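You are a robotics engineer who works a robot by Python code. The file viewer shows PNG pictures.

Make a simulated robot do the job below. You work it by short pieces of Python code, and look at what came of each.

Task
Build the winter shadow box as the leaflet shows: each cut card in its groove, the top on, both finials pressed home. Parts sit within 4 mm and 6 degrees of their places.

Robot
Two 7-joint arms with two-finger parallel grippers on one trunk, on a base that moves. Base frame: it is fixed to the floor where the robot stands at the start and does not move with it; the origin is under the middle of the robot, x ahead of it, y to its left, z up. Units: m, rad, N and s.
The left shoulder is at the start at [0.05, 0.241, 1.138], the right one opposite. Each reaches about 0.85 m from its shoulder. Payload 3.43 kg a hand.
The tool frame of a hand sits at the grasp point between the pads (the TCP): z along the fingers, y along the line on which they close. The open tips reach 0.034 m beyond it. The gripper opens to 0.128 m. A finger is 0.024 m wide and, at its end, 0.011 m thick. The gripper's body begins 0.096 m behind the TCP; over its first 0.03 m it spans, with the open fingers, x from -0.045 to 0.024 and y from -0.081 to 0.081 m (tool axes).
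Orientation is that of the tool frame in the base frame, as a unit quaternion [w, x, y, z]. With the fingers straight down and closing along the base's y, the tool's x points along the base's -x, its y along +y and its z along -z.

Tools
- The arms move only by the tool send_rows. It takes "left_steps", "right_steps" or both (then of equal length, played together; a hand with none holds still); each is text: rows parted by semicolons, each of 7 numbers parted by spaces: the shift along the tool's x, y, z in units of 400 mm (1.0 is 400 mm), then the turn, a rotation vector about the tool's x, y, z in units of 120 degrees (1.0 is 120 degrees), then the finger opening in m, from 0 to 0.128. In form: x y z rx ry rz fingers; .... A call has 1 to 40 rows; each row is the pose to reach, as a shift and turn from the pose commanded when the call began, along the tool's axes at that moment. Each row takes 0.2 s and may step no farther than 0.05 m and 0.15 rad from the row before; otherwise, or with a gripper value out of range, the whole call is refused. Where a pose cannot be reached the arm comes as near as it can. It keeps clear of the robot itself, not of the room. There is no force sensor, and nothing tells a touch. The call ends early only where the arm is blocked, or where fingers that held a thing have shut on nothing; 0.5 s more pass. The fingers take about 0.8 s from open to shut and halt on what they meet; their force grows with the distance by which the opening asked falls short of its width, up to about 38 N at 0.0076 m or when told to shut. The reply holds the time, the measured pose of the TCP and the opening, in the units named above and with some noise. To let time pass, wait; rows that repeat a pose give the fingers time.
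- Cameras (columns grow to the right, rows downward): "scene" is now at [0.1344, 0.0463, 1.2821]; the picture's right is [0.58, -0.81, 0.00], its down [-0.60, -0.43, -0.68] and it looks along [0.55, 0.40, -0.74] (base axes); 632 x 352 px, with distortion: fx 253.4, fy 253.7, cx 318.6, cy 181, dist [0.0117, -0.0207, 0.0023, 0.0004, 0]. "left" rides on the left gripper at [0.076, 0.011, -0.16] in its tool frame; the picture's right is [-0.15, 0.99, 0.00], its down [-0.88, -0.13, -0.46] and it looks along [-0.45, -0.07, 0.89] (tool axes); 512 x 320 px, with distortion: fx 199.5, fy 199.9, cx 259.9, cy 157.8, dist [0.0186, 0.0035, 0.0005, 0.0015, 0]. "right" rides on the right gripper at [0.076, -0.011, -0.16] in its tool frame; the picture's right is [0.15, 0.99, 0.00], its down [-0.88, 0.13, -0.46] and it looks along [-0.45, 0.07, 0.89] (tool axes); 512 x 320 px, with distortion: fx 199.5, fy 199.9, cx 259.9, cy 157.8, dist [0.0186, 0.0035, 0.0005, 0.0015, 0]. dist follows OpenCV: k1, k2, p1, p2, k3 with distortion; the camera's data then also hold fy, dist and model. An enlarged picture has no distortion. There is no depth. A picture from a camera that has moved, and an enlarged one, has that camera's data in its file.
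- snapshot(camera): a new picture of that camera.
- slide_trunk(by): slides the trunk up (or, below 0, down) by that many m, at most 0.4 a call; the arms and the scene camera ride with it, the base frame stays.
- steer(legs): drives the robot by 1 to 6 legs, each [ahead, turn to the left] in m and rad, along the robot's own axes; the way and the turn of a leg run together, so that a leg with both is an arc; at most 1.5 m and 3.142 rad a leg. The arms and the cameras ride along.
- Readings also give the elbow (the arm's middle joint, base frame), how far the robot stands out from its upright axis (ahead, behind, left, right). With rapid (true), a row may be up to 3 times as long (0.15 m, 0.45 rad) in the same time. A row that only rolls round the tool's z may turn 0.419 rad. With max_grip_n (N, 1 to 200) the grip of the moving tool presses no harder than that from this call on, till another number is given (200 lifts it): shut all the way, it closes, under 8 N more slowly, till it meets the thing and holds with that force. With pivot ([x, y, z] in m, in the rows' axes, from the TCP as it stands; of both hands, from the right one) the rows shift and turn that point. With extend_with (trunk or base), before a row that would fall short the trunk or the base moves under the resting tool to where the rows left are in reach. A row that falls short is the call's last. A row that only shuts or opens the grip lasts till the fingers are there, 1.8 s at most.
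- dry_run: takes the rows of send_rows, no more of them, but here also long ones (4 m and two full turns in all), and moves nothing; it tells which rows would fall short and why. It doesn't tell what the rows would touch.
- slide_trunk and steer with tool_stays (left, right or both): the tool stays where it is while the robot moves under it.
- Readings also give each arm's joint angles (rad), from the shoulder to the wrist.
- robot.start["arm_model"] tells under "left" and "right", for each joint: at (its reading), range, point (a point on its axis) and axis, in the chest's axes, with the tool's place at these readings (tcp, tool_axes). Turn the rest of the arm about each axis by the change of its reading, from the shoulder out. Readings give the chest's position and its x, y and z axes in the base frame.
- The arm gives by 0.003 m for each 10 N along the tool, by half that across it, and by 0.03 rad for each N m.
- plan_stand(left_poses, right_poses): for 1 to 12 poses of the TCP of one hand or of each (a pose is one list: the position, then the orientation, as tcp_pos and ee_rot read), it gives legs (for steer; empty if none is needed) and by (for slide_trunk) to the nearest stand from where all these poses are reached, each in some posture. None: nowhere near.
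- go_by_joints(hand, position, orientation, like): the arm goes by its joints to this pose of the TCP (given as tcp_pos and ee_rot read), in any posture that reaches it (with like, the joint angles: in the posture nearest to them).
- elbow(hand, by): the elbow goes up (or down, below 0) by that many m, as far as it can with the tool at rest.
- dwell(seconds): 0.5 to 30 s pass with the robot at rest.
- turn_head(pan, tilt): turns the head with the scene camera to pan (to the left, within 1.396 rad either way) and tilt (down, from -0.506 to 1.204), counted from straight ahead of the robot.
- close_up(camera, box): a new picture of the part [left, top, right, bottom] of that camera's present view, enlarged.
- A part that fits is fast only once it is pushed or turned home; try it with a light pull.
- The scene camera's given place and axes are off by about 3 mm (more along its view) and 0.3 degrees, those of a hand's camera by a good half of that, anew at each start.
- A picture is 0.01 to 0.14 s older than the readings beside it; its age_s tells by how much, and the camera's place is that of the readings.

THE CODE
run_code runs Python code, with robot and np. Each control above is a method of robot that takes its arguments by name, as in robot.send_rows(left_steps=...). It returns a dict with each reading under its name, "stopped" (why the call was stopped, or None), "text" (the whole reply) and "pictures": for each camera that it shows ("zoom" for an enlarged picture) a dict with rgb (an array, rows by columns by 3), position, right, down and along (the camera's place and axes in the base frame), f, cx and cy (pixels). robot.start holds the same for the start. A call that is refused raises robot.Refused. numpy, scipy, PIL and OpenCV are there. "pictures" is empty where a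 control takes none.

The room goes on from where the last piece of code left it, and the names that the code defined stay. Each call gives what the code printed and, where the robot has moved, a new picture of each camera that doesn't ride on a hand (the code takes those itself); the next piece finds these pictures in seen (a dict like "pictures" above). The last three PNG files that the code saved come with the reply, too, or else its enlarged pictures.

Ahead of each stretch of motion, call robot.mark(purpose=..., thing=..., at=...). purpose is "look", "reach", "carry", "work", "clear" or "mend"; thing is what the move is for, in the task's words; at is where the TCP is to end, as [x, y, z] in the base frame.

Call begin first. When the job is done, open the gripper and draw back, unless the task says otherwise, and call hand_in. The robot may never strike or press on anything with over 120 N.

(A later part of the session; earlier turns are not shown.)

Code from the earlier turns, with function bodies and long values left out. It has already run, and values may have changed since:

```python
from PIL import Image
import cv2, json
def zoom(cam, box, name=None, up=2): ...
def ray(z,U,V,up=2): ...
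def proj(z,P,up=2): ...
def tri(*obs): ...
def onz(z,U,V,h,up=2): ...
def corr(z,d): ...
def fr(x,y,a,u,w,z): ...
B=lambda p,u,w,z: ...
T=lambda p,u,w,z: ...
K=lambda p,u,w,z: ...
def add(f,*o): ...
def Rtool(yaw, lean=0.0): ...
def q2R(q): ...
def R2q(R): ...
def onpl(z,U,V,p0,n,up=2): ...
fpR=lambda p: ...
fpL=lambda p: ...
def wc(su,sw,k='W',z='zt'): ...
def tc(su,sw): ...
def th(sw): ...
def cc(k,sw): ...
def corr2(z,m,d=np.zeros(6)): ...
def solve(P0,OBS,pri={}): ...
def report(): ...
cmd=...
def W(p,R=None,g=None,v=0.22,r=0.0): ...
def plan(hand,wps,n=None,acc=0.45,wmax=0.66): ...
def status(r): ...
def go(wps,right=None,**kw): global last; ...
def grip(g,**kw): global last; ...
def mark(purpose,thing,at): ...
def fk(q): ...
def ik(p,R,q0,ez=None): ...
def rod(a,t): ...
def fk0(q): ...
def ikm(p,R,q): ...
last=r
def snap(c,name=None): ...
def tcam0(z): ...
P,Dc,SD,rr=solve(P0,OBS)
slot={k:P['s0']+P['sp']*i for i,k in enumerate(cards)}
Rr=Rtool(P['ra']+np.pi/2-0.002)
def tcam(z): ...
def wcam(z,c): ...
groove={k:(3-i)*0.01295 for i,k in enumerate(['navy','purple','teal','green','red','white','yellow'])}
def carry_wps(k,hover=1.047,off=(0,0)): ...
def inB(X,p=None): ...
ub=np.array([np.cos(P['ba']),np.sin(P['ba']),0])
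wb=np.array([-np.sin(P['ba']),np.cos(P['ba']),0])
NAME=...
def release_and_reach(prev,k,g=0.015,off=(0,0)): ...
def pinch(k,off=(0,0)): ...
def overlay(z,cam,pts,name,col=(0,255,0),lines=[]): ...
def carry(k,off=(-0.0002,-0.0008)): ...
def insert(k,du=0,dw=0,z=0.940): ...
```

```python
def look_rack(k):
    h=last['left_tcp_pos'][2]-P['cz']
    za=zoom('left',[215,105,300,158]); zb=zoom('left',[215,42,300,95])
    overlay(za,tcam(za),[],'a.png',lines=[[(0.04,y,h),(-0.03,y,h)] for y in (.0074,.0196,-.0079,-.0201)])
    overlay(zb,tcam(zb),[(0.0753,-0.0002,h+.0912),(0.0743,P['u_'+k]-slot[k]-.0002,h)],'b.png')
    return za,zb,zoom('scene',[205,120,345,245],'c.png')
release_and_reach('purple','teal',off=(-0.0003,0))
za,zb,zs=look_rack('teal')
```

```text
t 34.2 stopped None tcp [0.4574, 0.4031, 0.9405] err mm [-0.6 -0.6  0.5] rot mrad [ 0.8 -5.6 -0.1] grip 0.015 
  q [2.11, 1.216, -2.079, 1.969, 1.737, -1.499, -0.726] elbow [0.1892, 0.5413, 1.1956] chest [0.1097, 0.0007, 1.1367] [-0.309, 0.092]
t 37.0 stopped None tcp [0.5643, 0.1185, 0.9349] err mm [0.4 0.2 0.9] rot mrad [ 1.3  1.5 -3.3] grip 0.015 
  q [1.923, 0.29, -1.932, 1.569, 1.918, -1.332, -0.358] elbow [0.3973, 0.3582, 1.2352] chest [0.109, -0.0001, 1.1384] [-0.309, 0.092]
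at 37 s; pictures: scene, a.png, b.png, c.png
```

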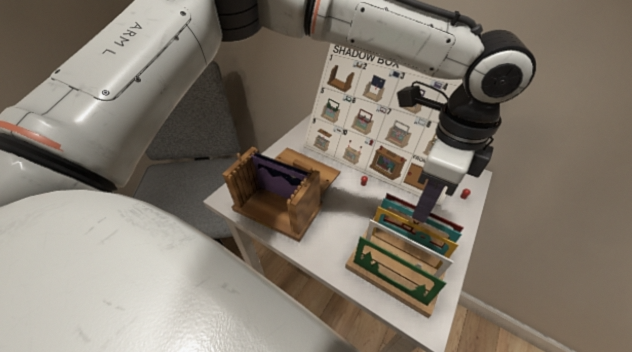

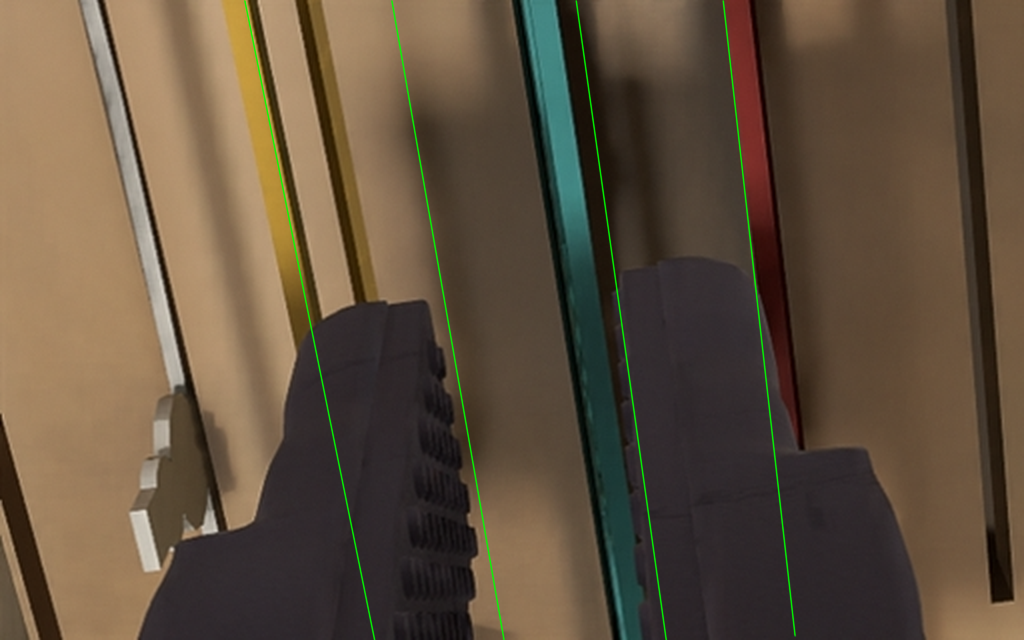

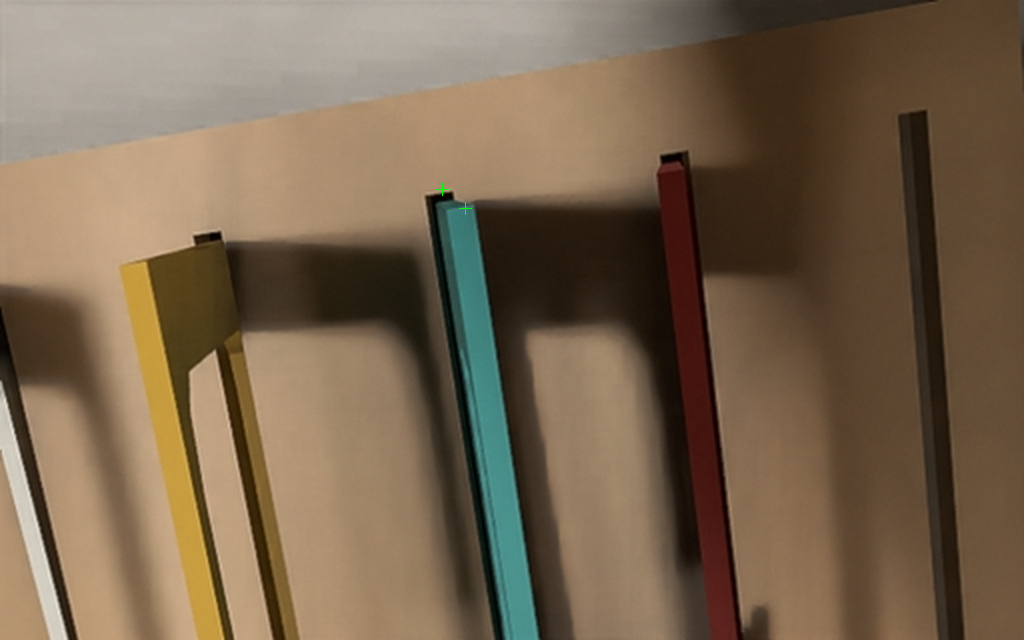

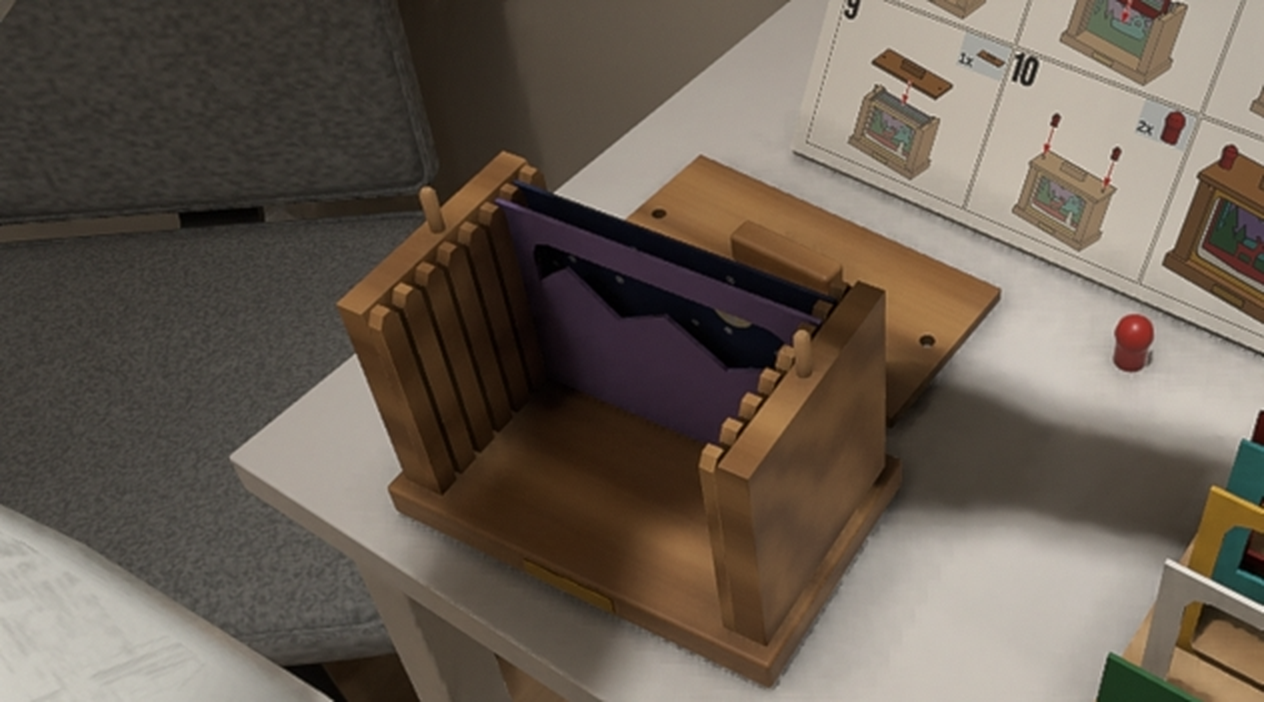

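```python
def pinch_carry(k,off,boff=(-0.0008,-0.0006)):
    pinch(k,off); Image.open('b.png').save('c.png')
    assert 0.0004<last['left_grip_width']<0.0025 and abs(last['left_tcp_pos'][2]-0.9155)<0.003
    return carry(k,boff)
za,zs=pinch_carry('teal',(-0.0009,0))
```

```text
t 37.9 stopped None tcp [0.5631, 0.117, 0.9154] err mm [-0.3 -1.2 -0.1] rot mrad [ 0.   0.  -0.5] grip 0.015 
  q [1.89, 0.286, -1.946, 1.576, 1.887, -1.302, -0.346] elbow [0.3963, 0.3601, 1.2277] chest [0.109, -0.0001, 1.1384] [-0.309, 0.092]
t 39.1 stopped None tcp [0.563, 0.1169, 0.9154] err mm [-0.4 -1.3 -0.1] rot mrad [ 0.3 -2.8 -0.5] grip 0.001 
  q [1.89, 0.286, -1.946, 1.576, 1.887, -1.3, -0.344] elbow [0.3963, 0.3601, 1.2277] chest [0.1089, -0.0001, 1.1384] [-0.309, 0.092]
every row is in reach
t 42.6 stopped None tcp [0.4472, 0.3995, 1.0463] err mm [ 1.1 -0.2 -0.7] rot mrad [-0.8  5.6 -2.9] grip 0.001 
  q [2.255, 1.182, -1.918, 1.901, 1.906, -1.77, -0.721] elbow [0.1868, 0.5389, 1.2172] chest [0.109, 0.0, 1.1388] [-0.309, 0.092]
at 43 s; pictures: scene, c.png, a.png, b.png
```

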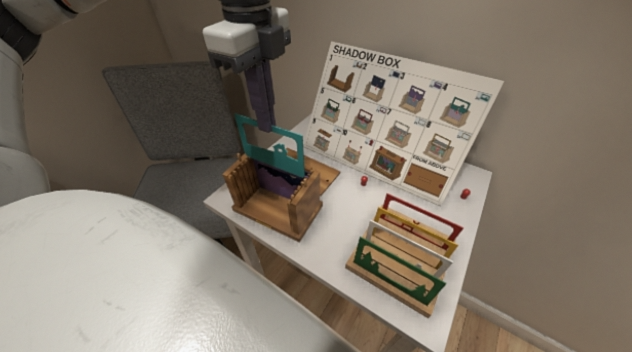

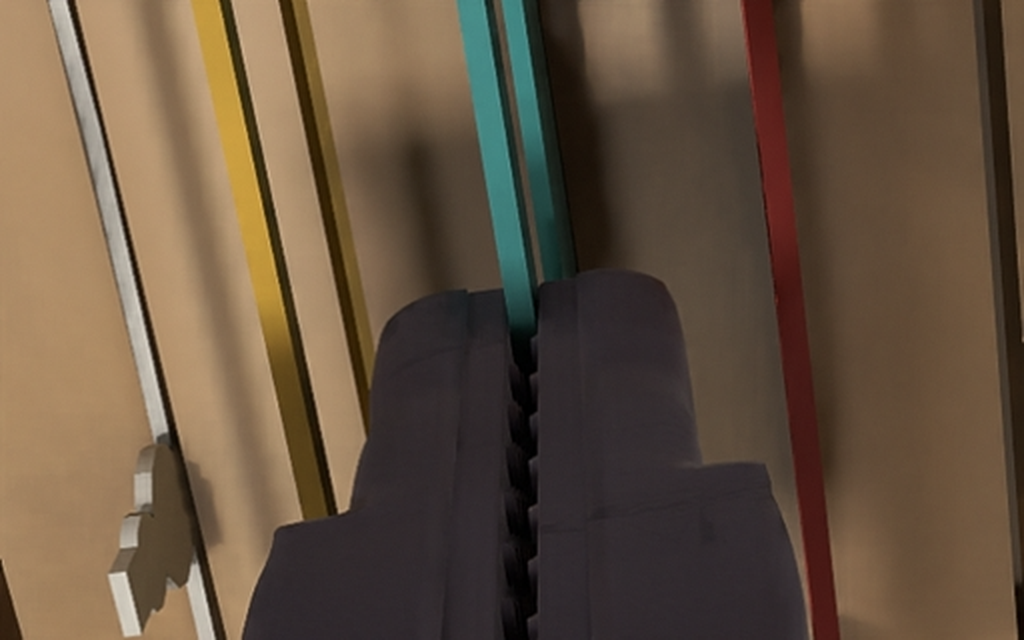

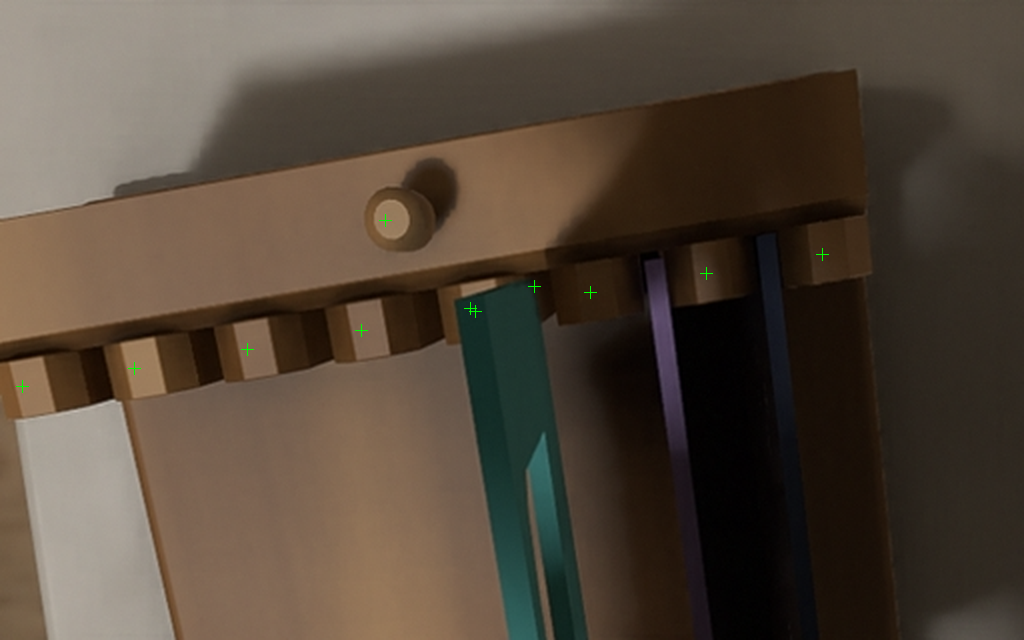

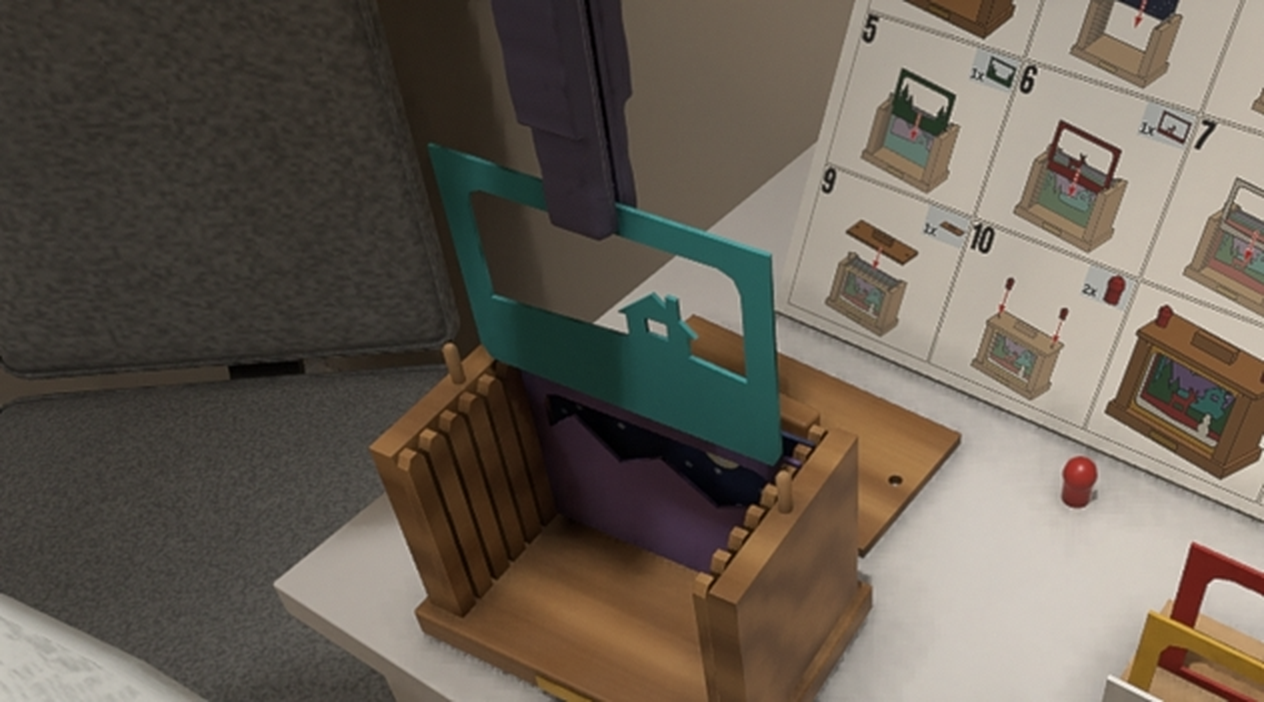

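```python
za,zs=insert('teal',0.0003,-0.0009,z=0.9395)
```

```text
t 44.7 stopped None tcp [0.4471, 0.3993, 0.9395] err mm [0.4 0.4 0. ] rot mrad [-0.8  5.6 -2.9] grip 0.001 
  q [2.079, 1.239, -2.033, 2.009, 1.726, -1.527, -0.702] elbow [0.1858, 0.545, 1.1856] chest [0.1089, -0.0001, 1.1388] [-0.309, 0.092]
at 45 s; pictures: scene, a.png, b.png
```

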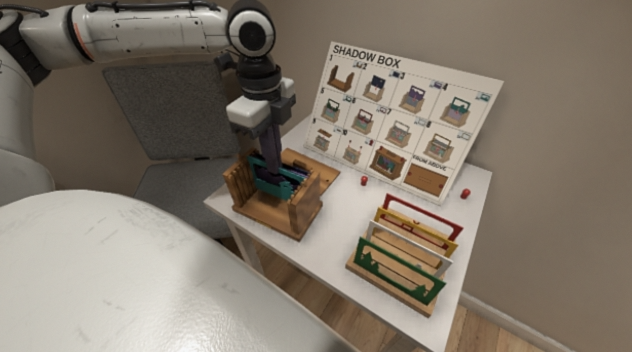

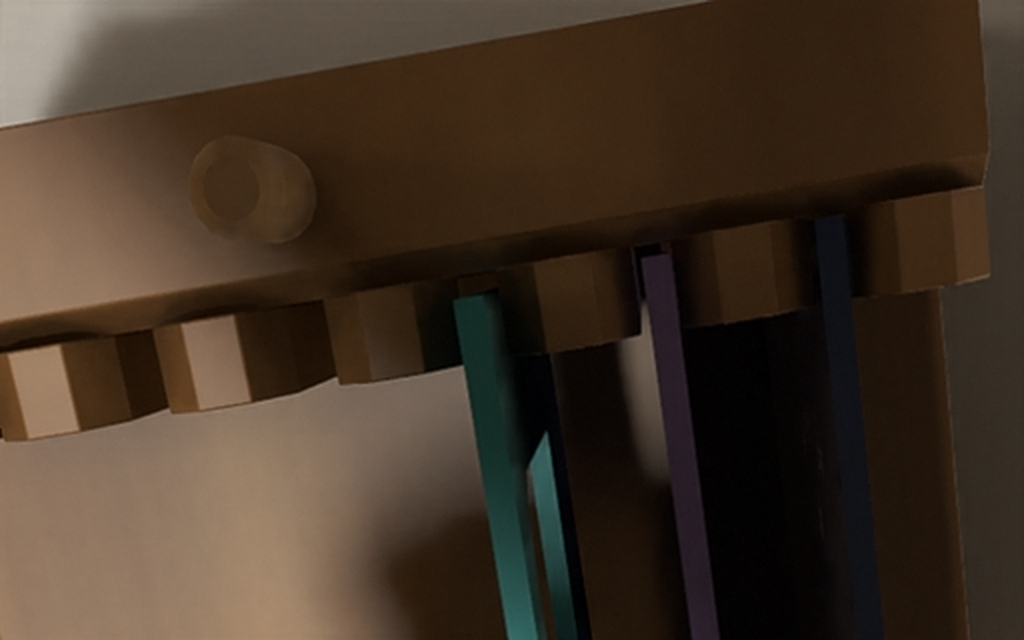

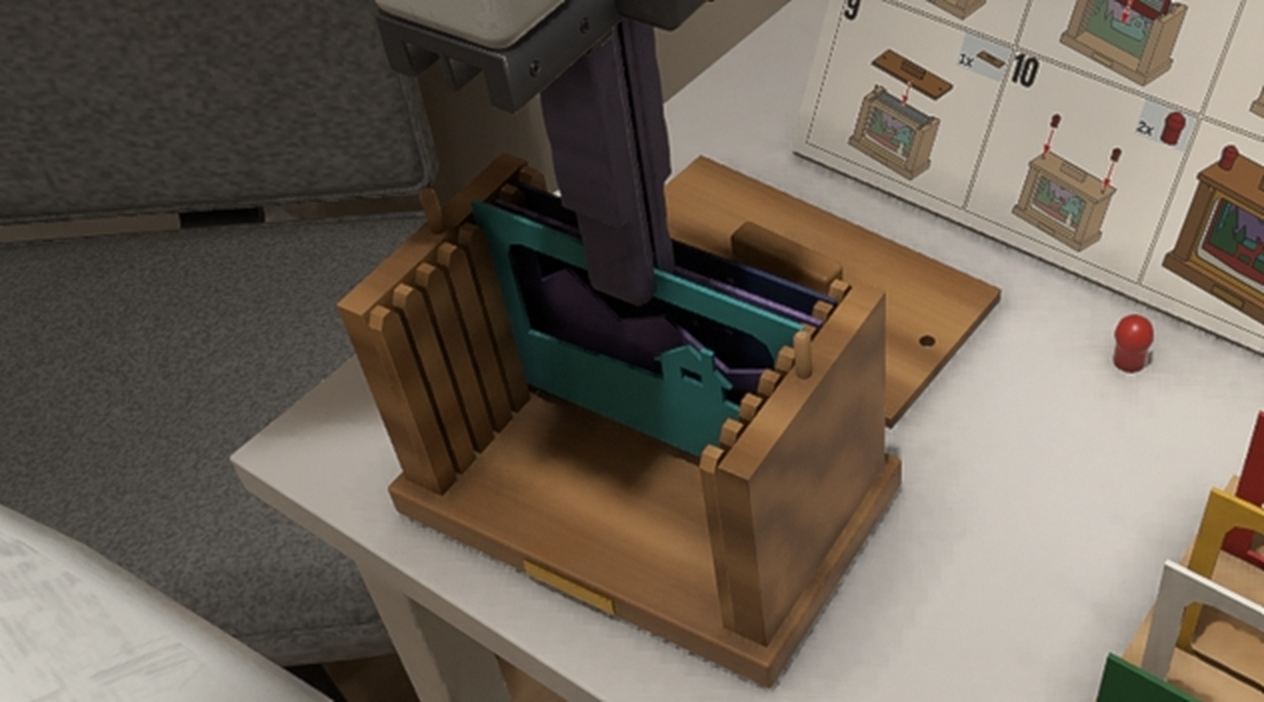

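```python
def fetch(prev,k,g=0.022,off=(-0.0005,0),boff=(-0.0006,-0.0007)):
    p=cmd['left'][0]; mark('clear',NAME[prev],[p[0],p[1],0.995]); grip(0.015)
    a=K(P,slot[k]+off[0],off[1],0.9155); mark('reach',NAME[k],a)
    go([W([p[0],p[1],0.995],r=0.03,v=.15),W([a[0],a[1],0.99],Rr,g,r=0.035),W(a+[0,0,.025],v=0.1),W(a,v=0.05)])
    zoom('scene',[205,120,470,305],'c.png')
    assert abs(last['left_tcp_pos'][2]-0.9155)<0.0025
    grip(0.0)
    assert 0.0004<last['left_grip_width']<0.0025
fetch('teal','green')
zb=zoom('left',[215,105,300,158],'b.png')
```

```text
t 45.2 stopped None tcp [0.447, 0.3993, 0.9394] err mm [ 0.3  0.4 -0.1] rot mrad [-0.8  5.6 -2.9] grip 0.0153 
  q [2.079, 1.241, -2.033, 2.009, 1.726, -1.527, -0.702] elbow [0.1858, 0.545, 1.1856] chest [0.1089, -0.0001, 1.1388] [-0.309, 0.092]
t 48.4 stopped None tcp [0.462, 0.0976, 0.9146] err mm [ 0.3 -0.8 -0.9] rot mrad [4.1 1.8 5.1] grip 0.021 
  q [1.955, 0.344, -1.923, 1.974, 1.834, -1.244, -0.005] elbow [0.384, 0.3735, 1.2471] chest [0.11, 0.0001, 1.1384] [-0.309, 0.092]
t 49.8 stopped None tcp [0.4619, 0.0975, 0.9148] err mm [ 0.2 -0.9 -0.7] rot mrad [ 1.5 -1.3  5.1] grip 0.001 
  q [1.957, 0.344, -1.922, 1.974, 1.833, -1.244, -0.005] elbow [0.384, 0.3735, 1.2471] chest [0.11, 0.0001, 1.1384] [-0.309, 0.092]
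at 50 s; pictures: scene, c.png, b.png
```

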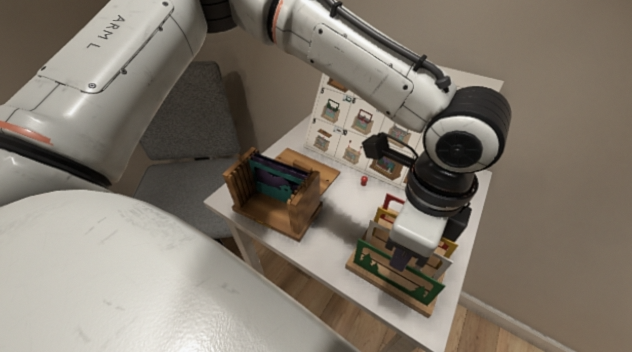

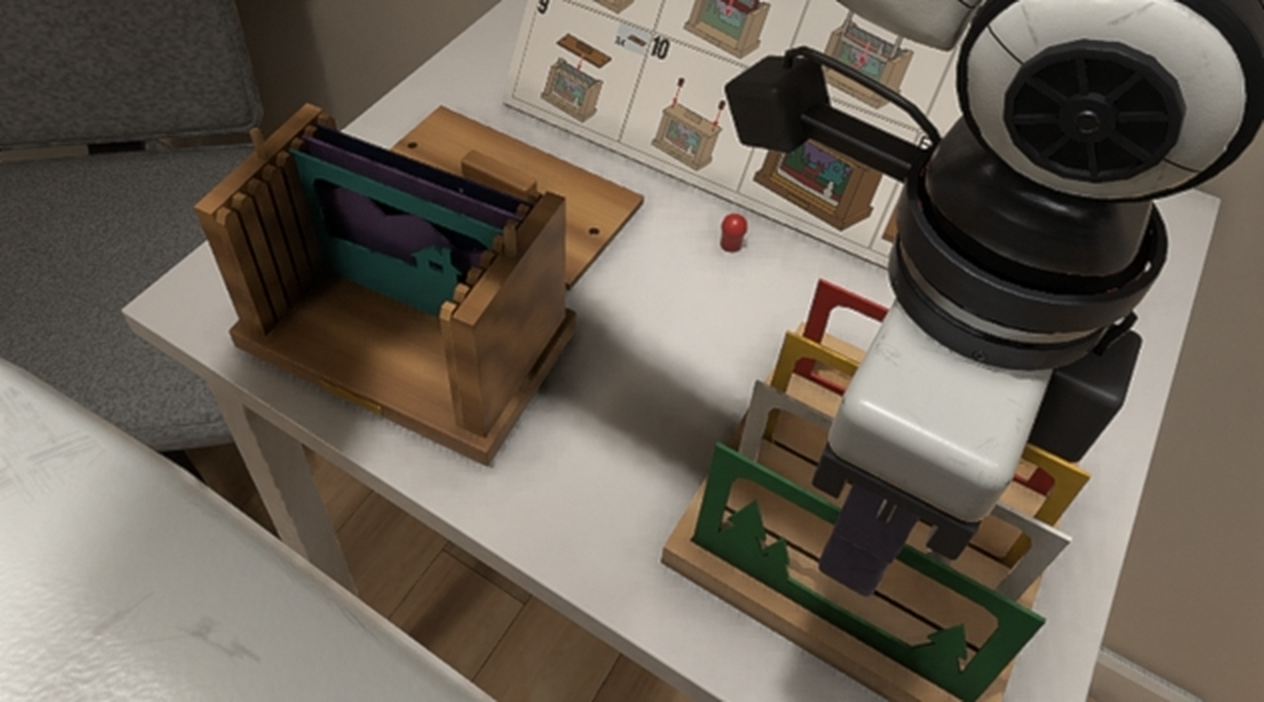

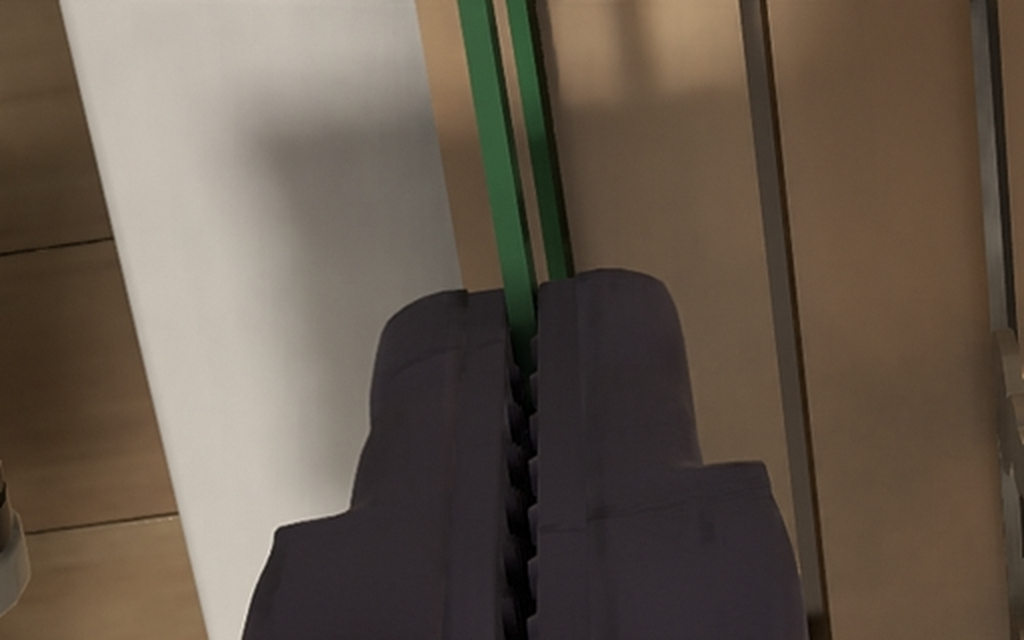

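```python
za,zs=carry('green',(-0.0006,-0.0009))
```

```text
every row is in reach
t 53.1 stopped None tcp [0.4341, 0.3971, 1.0468] err mm [ 0.1  1.4 -0.2] rot mrad [-1.6  1.2 -0.1] grip 0.001 
  q [2.199, 1.223, -1.822, 1.953, 1.895, -1.806, -0.686] elbow [0.1827, 0.5447, 1.2067] chest [0.11, 0.0002, 1.1381] [-0.309, 0.092]
at 53 s; pictures: scene, a.png, b.png
```

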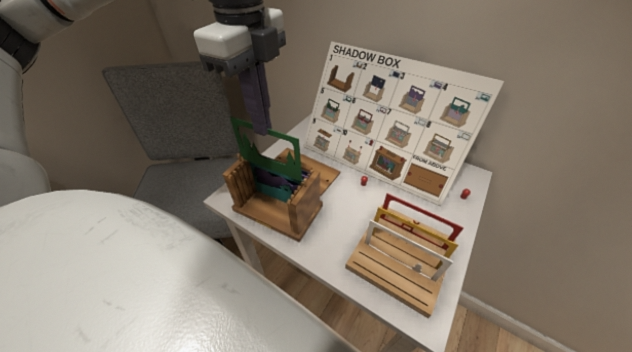

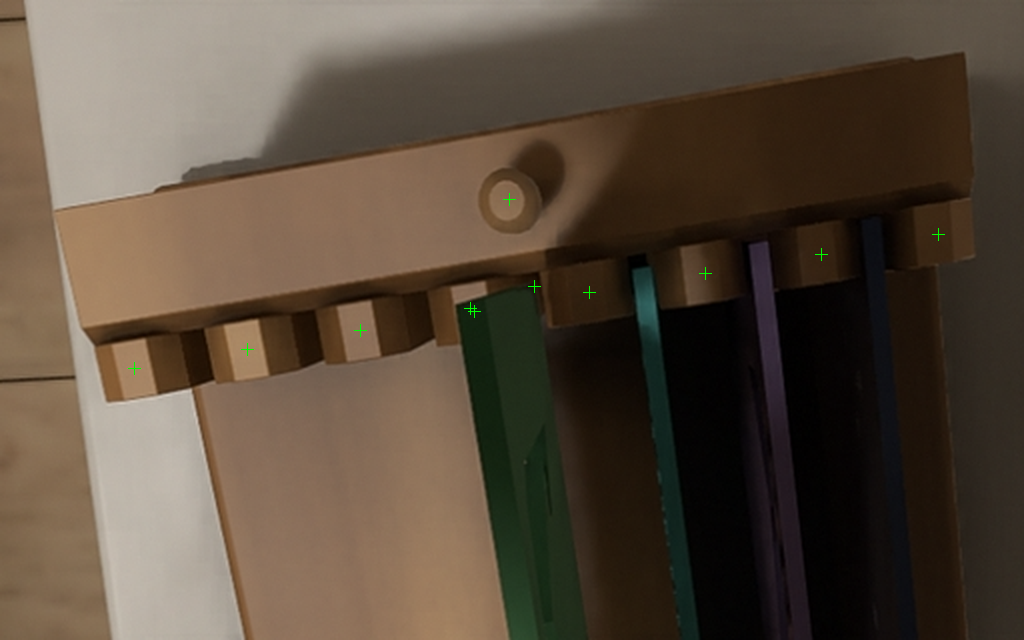

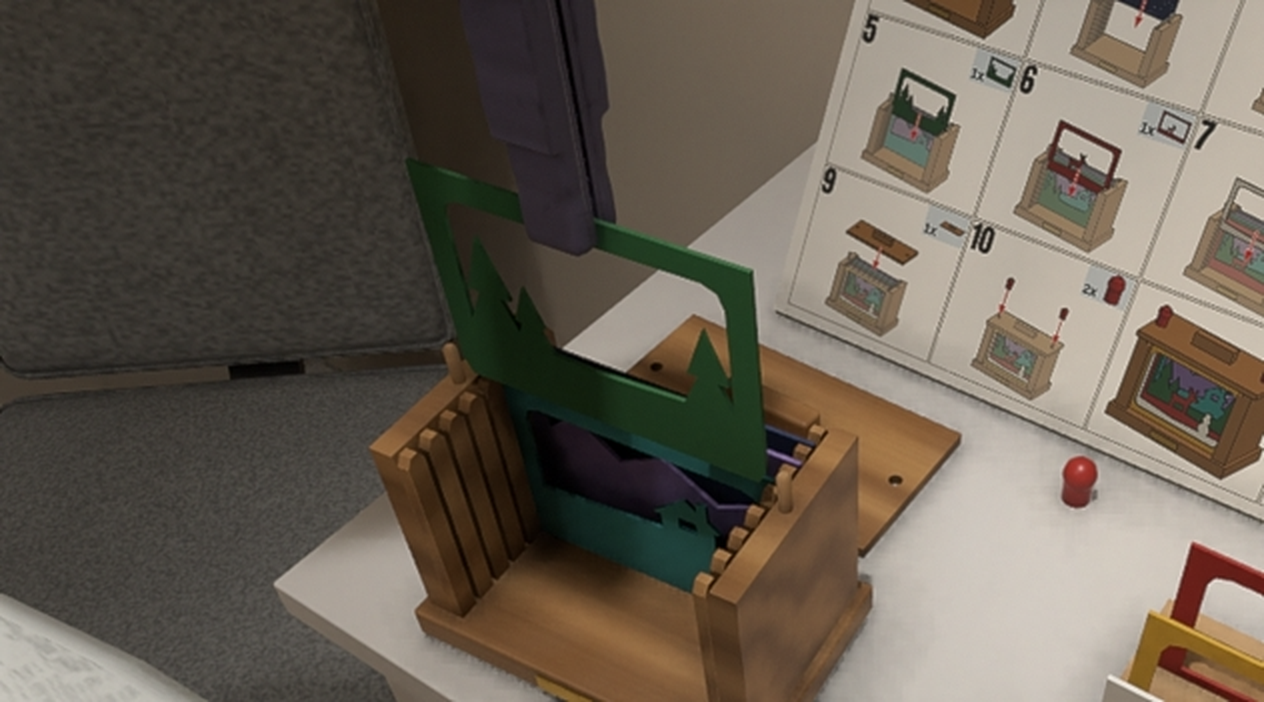

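```python
za,zs=insert('green',-0.0002,-0.0002,z=0.9395)
```

```text
t 55.2 stopped None tcp [0.4328, 0.3956, 0.9398] err mm [-1.1  0.1  0.3] rot mrad [-2.4 -3.2 -0.1] grip 0.001 
  q [2.016, 1.292, -1.948, 2.07, 1.698, -1.557, -0.672] elbow [0.1723, 0.5519, 1.1774] chest [0.1102, 0.0001, 1.1387] [-0.309, 0.092]
at 55 s; pictures: scene, a.png, b.png
```

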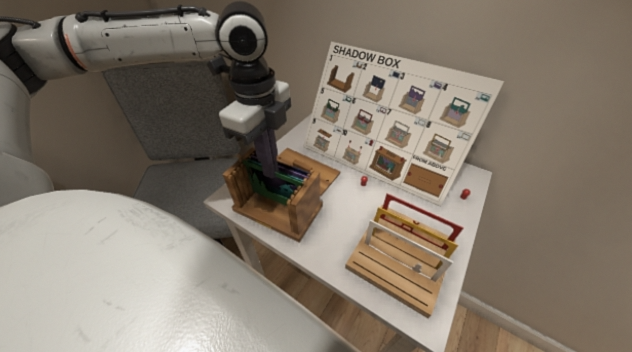

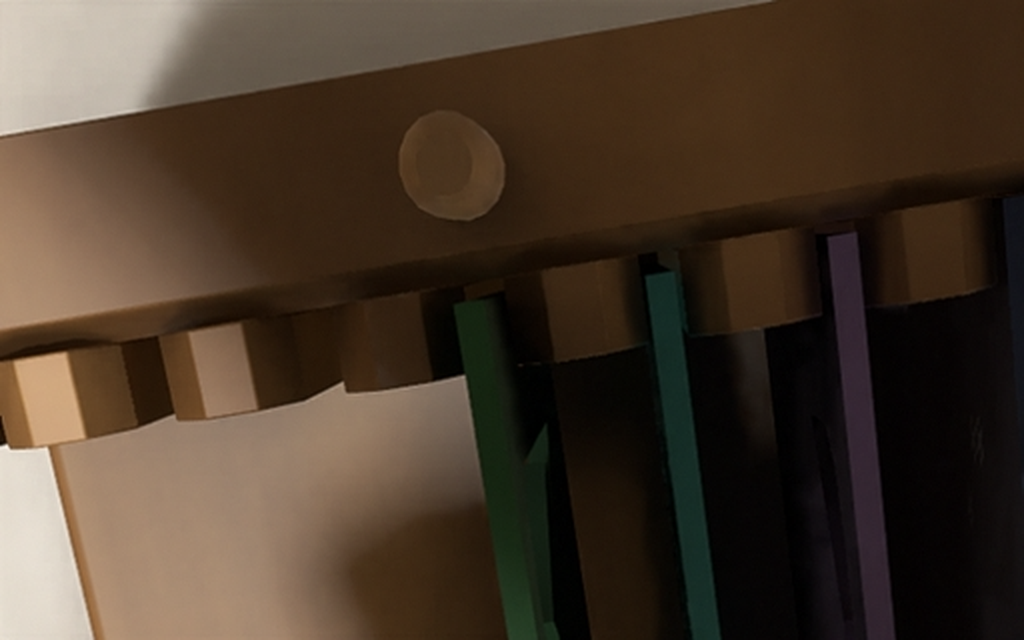

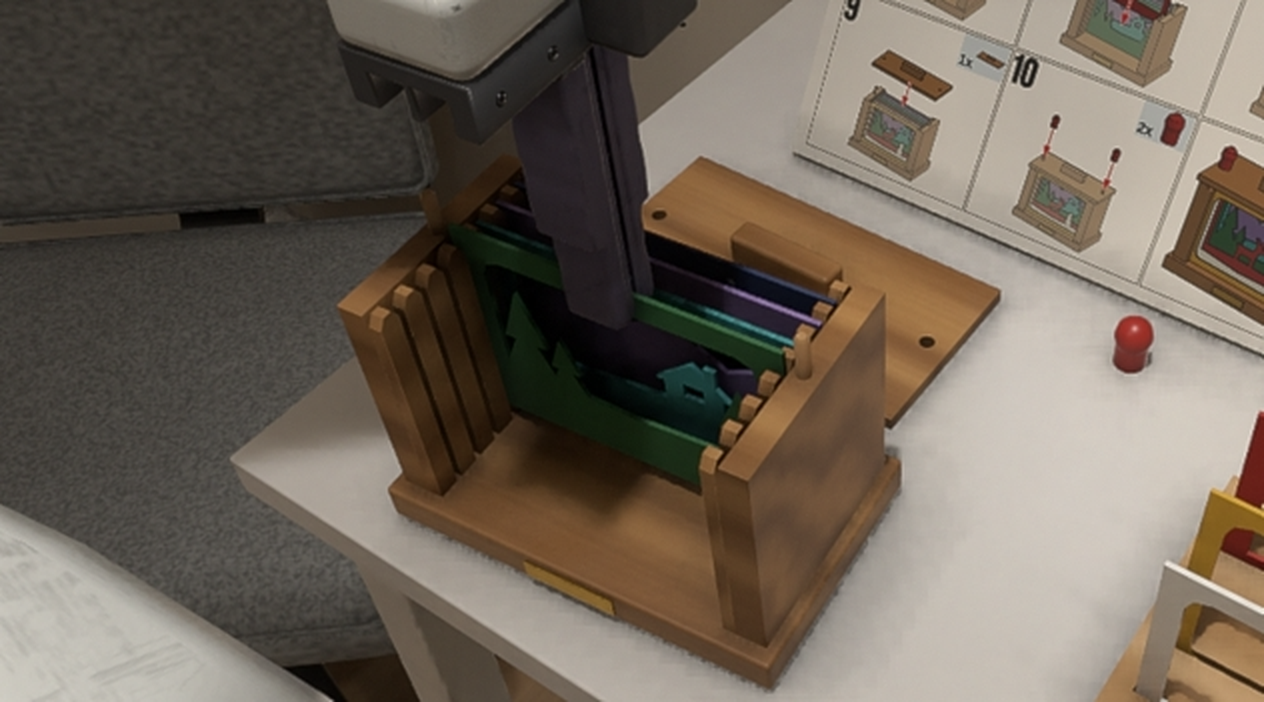

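```python
fetch('green','red',off=(-0.0004,0.0003))
za,zs=carry('red',(-0.0006,-0.0009))
```

```text
t 55.9 stopped None tcp [0.4325, 0.3956, 0.9397] err mm [-1.4  0.1  0.2] rot mrad [-0.8 -4.4 -0.1] grip 0.015 
  q [2.016, 1.293, -1.948, 2.07, 1.698, -1.557, -0.672] elbow [0.1723, 0.5519, 1.1774] chest [0.11, 0.0001, 1.1386] [-0.309, 0.092]
t 59.3 stopped None tcp [0.5904, 0.1234, 0.9142] err mm [ 1.1 -0.2 -1.3] rot mrad [ 1.5 -1.3  1. ] grip 0.022 
  q [1.813, 0.276, -1.871, 1.454, 1.834, -1.375, -0.412] elbow [0.4068, 0.3532, 1.2051] chest [0.1101, -0.001, 1.1372] [-0.309, 0.092]
t 60.5 stopped None tcp [0.5903, 0.1235, 0.9141] err mm [ 1.  -0.1 -1.4] rot mrad [ 1.5 -1.3  1. ] grip 0.0009 
  q [1.813, 0.276, -1.871, 1.454, 1.834, -1.375, -0.412] elbow [0.4073, 0.3553, 1.2052] chest [0.11, -0.001, 1.1372] [-0.309, 0.092]
every row is in reach
t 64.0 stopped None tcp [0.4213, 0.391, 1.0463] err mm [-0.3 -0.9 -0.7] rot mrad [ 4.4 -0.8 -0.1] grip 0.0008 
  q [2.168, 1.25, -1.766, 2.007, 1.897, -1.829, -0.646] elbow [0.174, 0.5436, 1.2] chest [0.11, -0.001, 1.1375] [-0.309, 0.092]
at 64 s; pictures: scene, c.png, a.png, b.png
```

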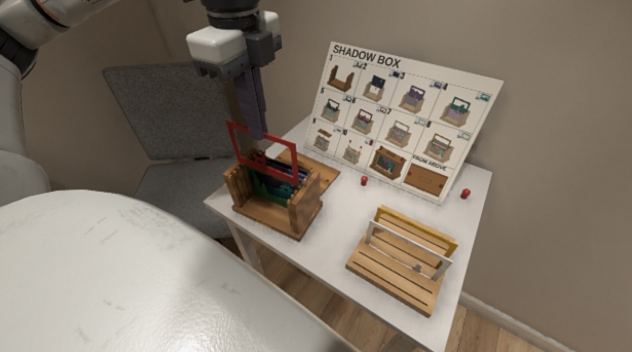

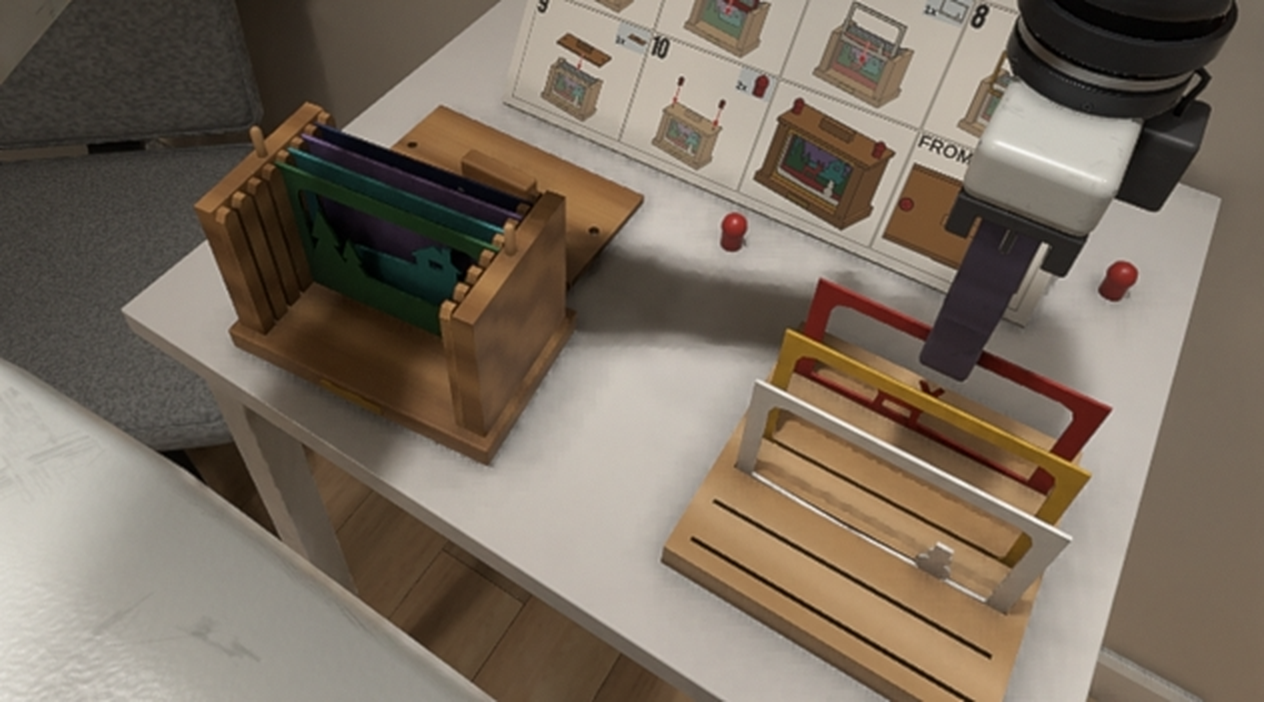

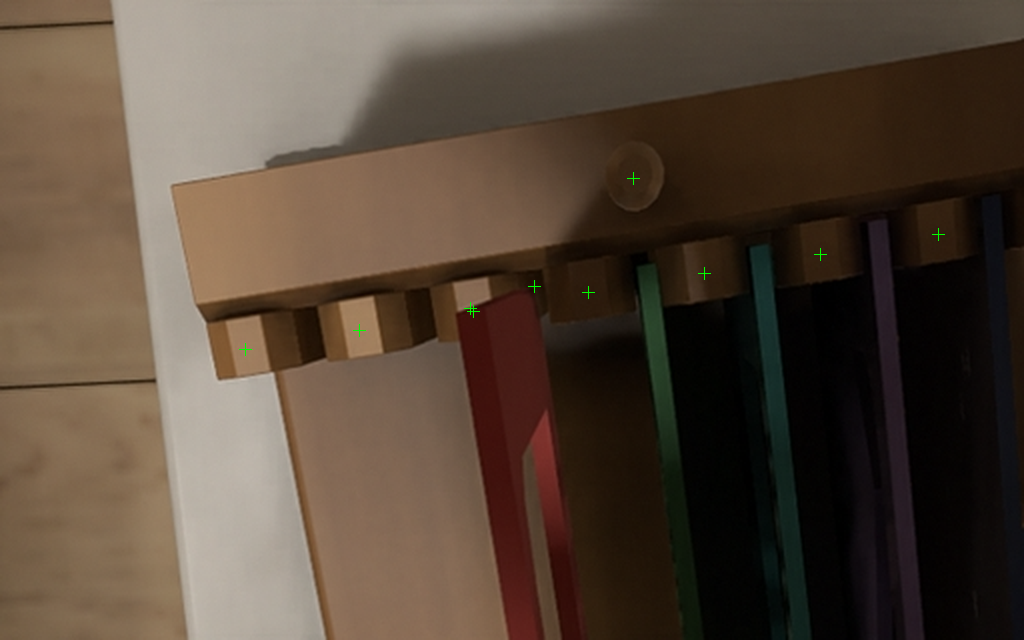

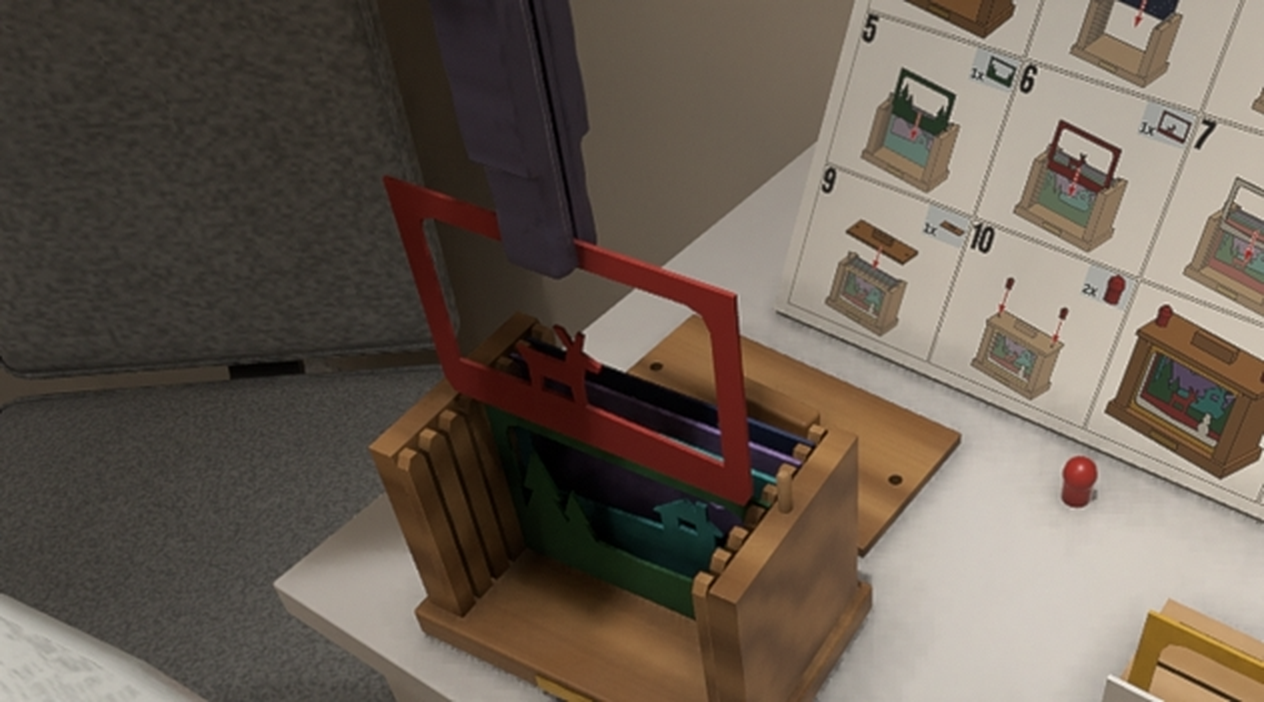

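```python
za,zs=insert('red',0.0002,0.0007,z=0.9395)
```

```text
t 66.2 stopped None tcp [0.4206, 0.394, 0.9394] err mm [-1.   1.3 -0.1] rot mrad [ 4.4 -0.8 -0.1] grip 0.0008 
  q [1.99, 1.325, -1.904, 2.117, 1.689, -1.583, -0.648] elbow [0.1669, 0.5491, 1.1704] chest [0.11, -0.001, 1.1375] [-0.309, 0.092]
at 66 s; pictures: scene, a.png, b.png
```

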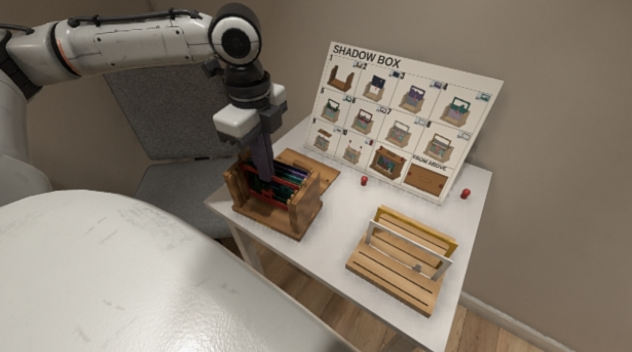

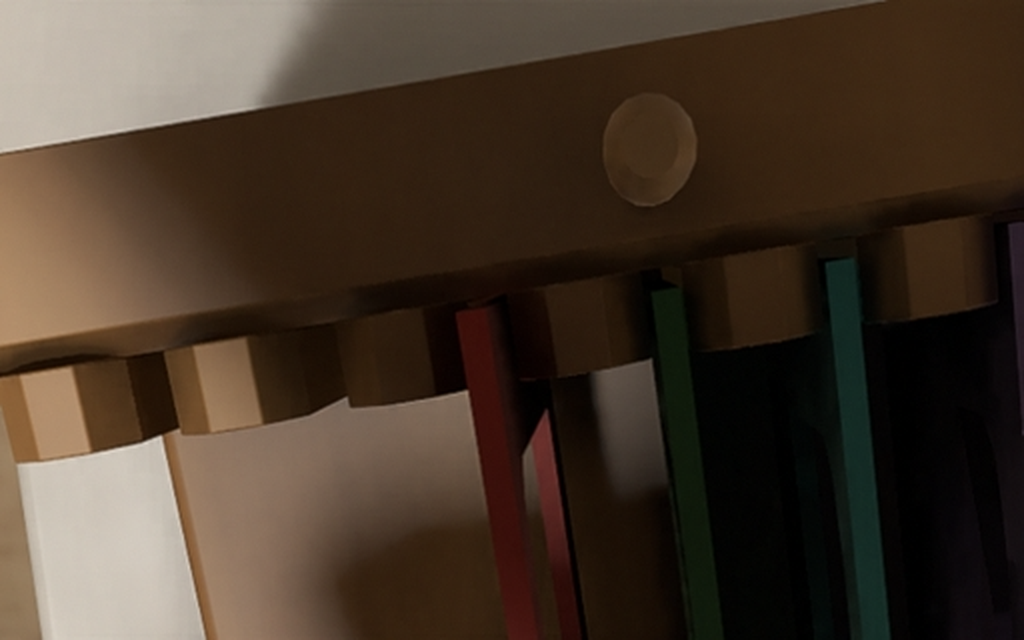

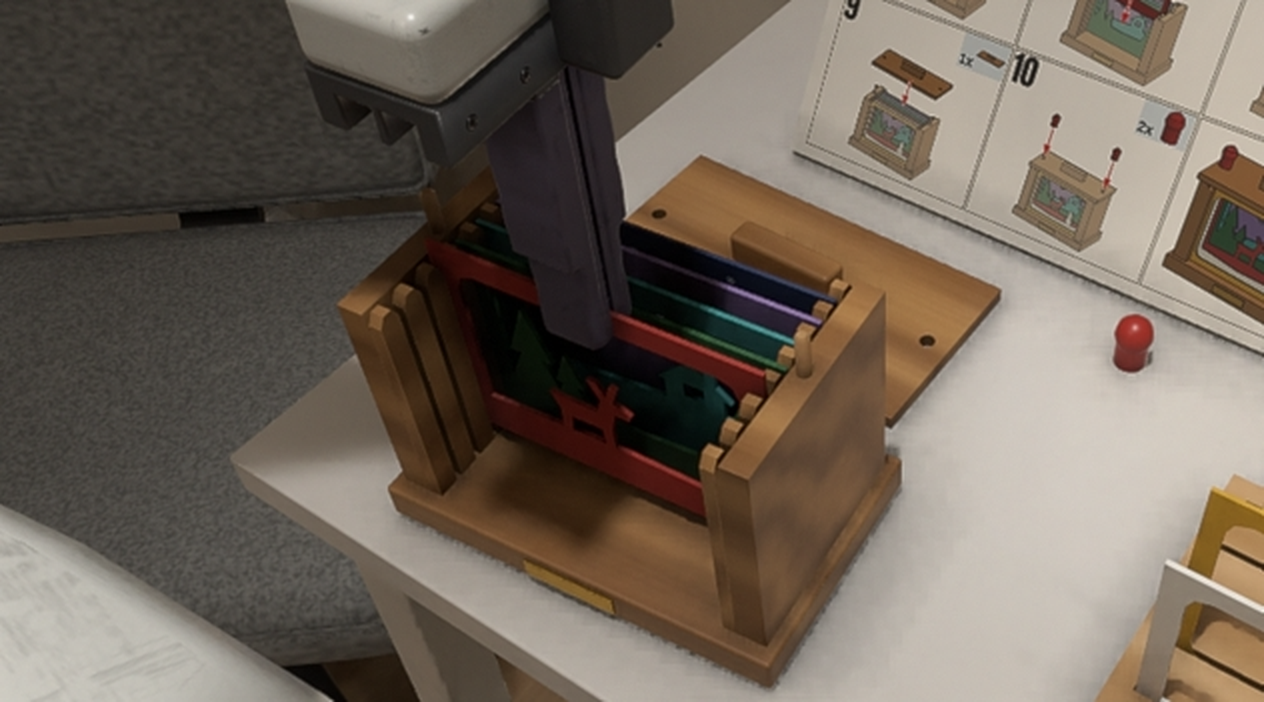

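```python
fetch('red','white',off=(-0.0005,0.0))
za,zs=carry('white',(-0.0005,-0.0008))
```

```text
t 67.0 stopped None tcp [0.4206, 0.394, 0.9393] err mm [-1.   1.3 -0.2] rot mrad [ 4.4 -0.8 -0.1] grip 0.0149 
  q [1.99, 1.325, -1.904, 2.117, 1.689, -1.583, -0.648] elbow [0.1669, 0.5491, 1.1704] chest [0.11, -0.001, 1.1375] [-0.309, 0.092]
t 70.3 stopped None tcp [0.5131, 0.1089, 0.9158] err mm [0.4 0.6 0.3] rot mrad [-2.8 -0.3  3.8] grip 0.0215 
  q [1.859, 0.354, -1.857, 1.791, 1.799, -1.337, -0.155] elbow [0.3929, 0.3752, 1.2171] chest [0.11, -0.001, 1.1371] [-0.309, 0.092]
t 71.8 stopped None tcp [0.5132, 0.1089, 0.9158] err mm [0.5 0.6 0.3] rot mrad [-2.8 -0.3  3.8] grip 0.0008 
  q [1.859, 0.354, -1.857, 1.792, 1.798, -1.337, -0.155] elbow [0.3929, 0.3752, 1.2171] chest [0.11, -0.001, 1.1371] [-0.309, 0.092]
every row is in reach
t 75.2 stopped None tcp [0.4103, 0.3882, 1.0466] err mm [ 1.  -0.1 -0.4] rot mrad [-3.2  2.4 -1.7] grip 0.0008 
  q [2.138, 1.278, -1.714, 2.047, 1.908, -1.852, -0.621] elbow [0.1717, 0.5489, 1.1933] chest [0.1079, 0.0002, 1.1377] [-0.309, 0.092]
at 75 s; pictures: scene, c.png, a.png, b.png
```

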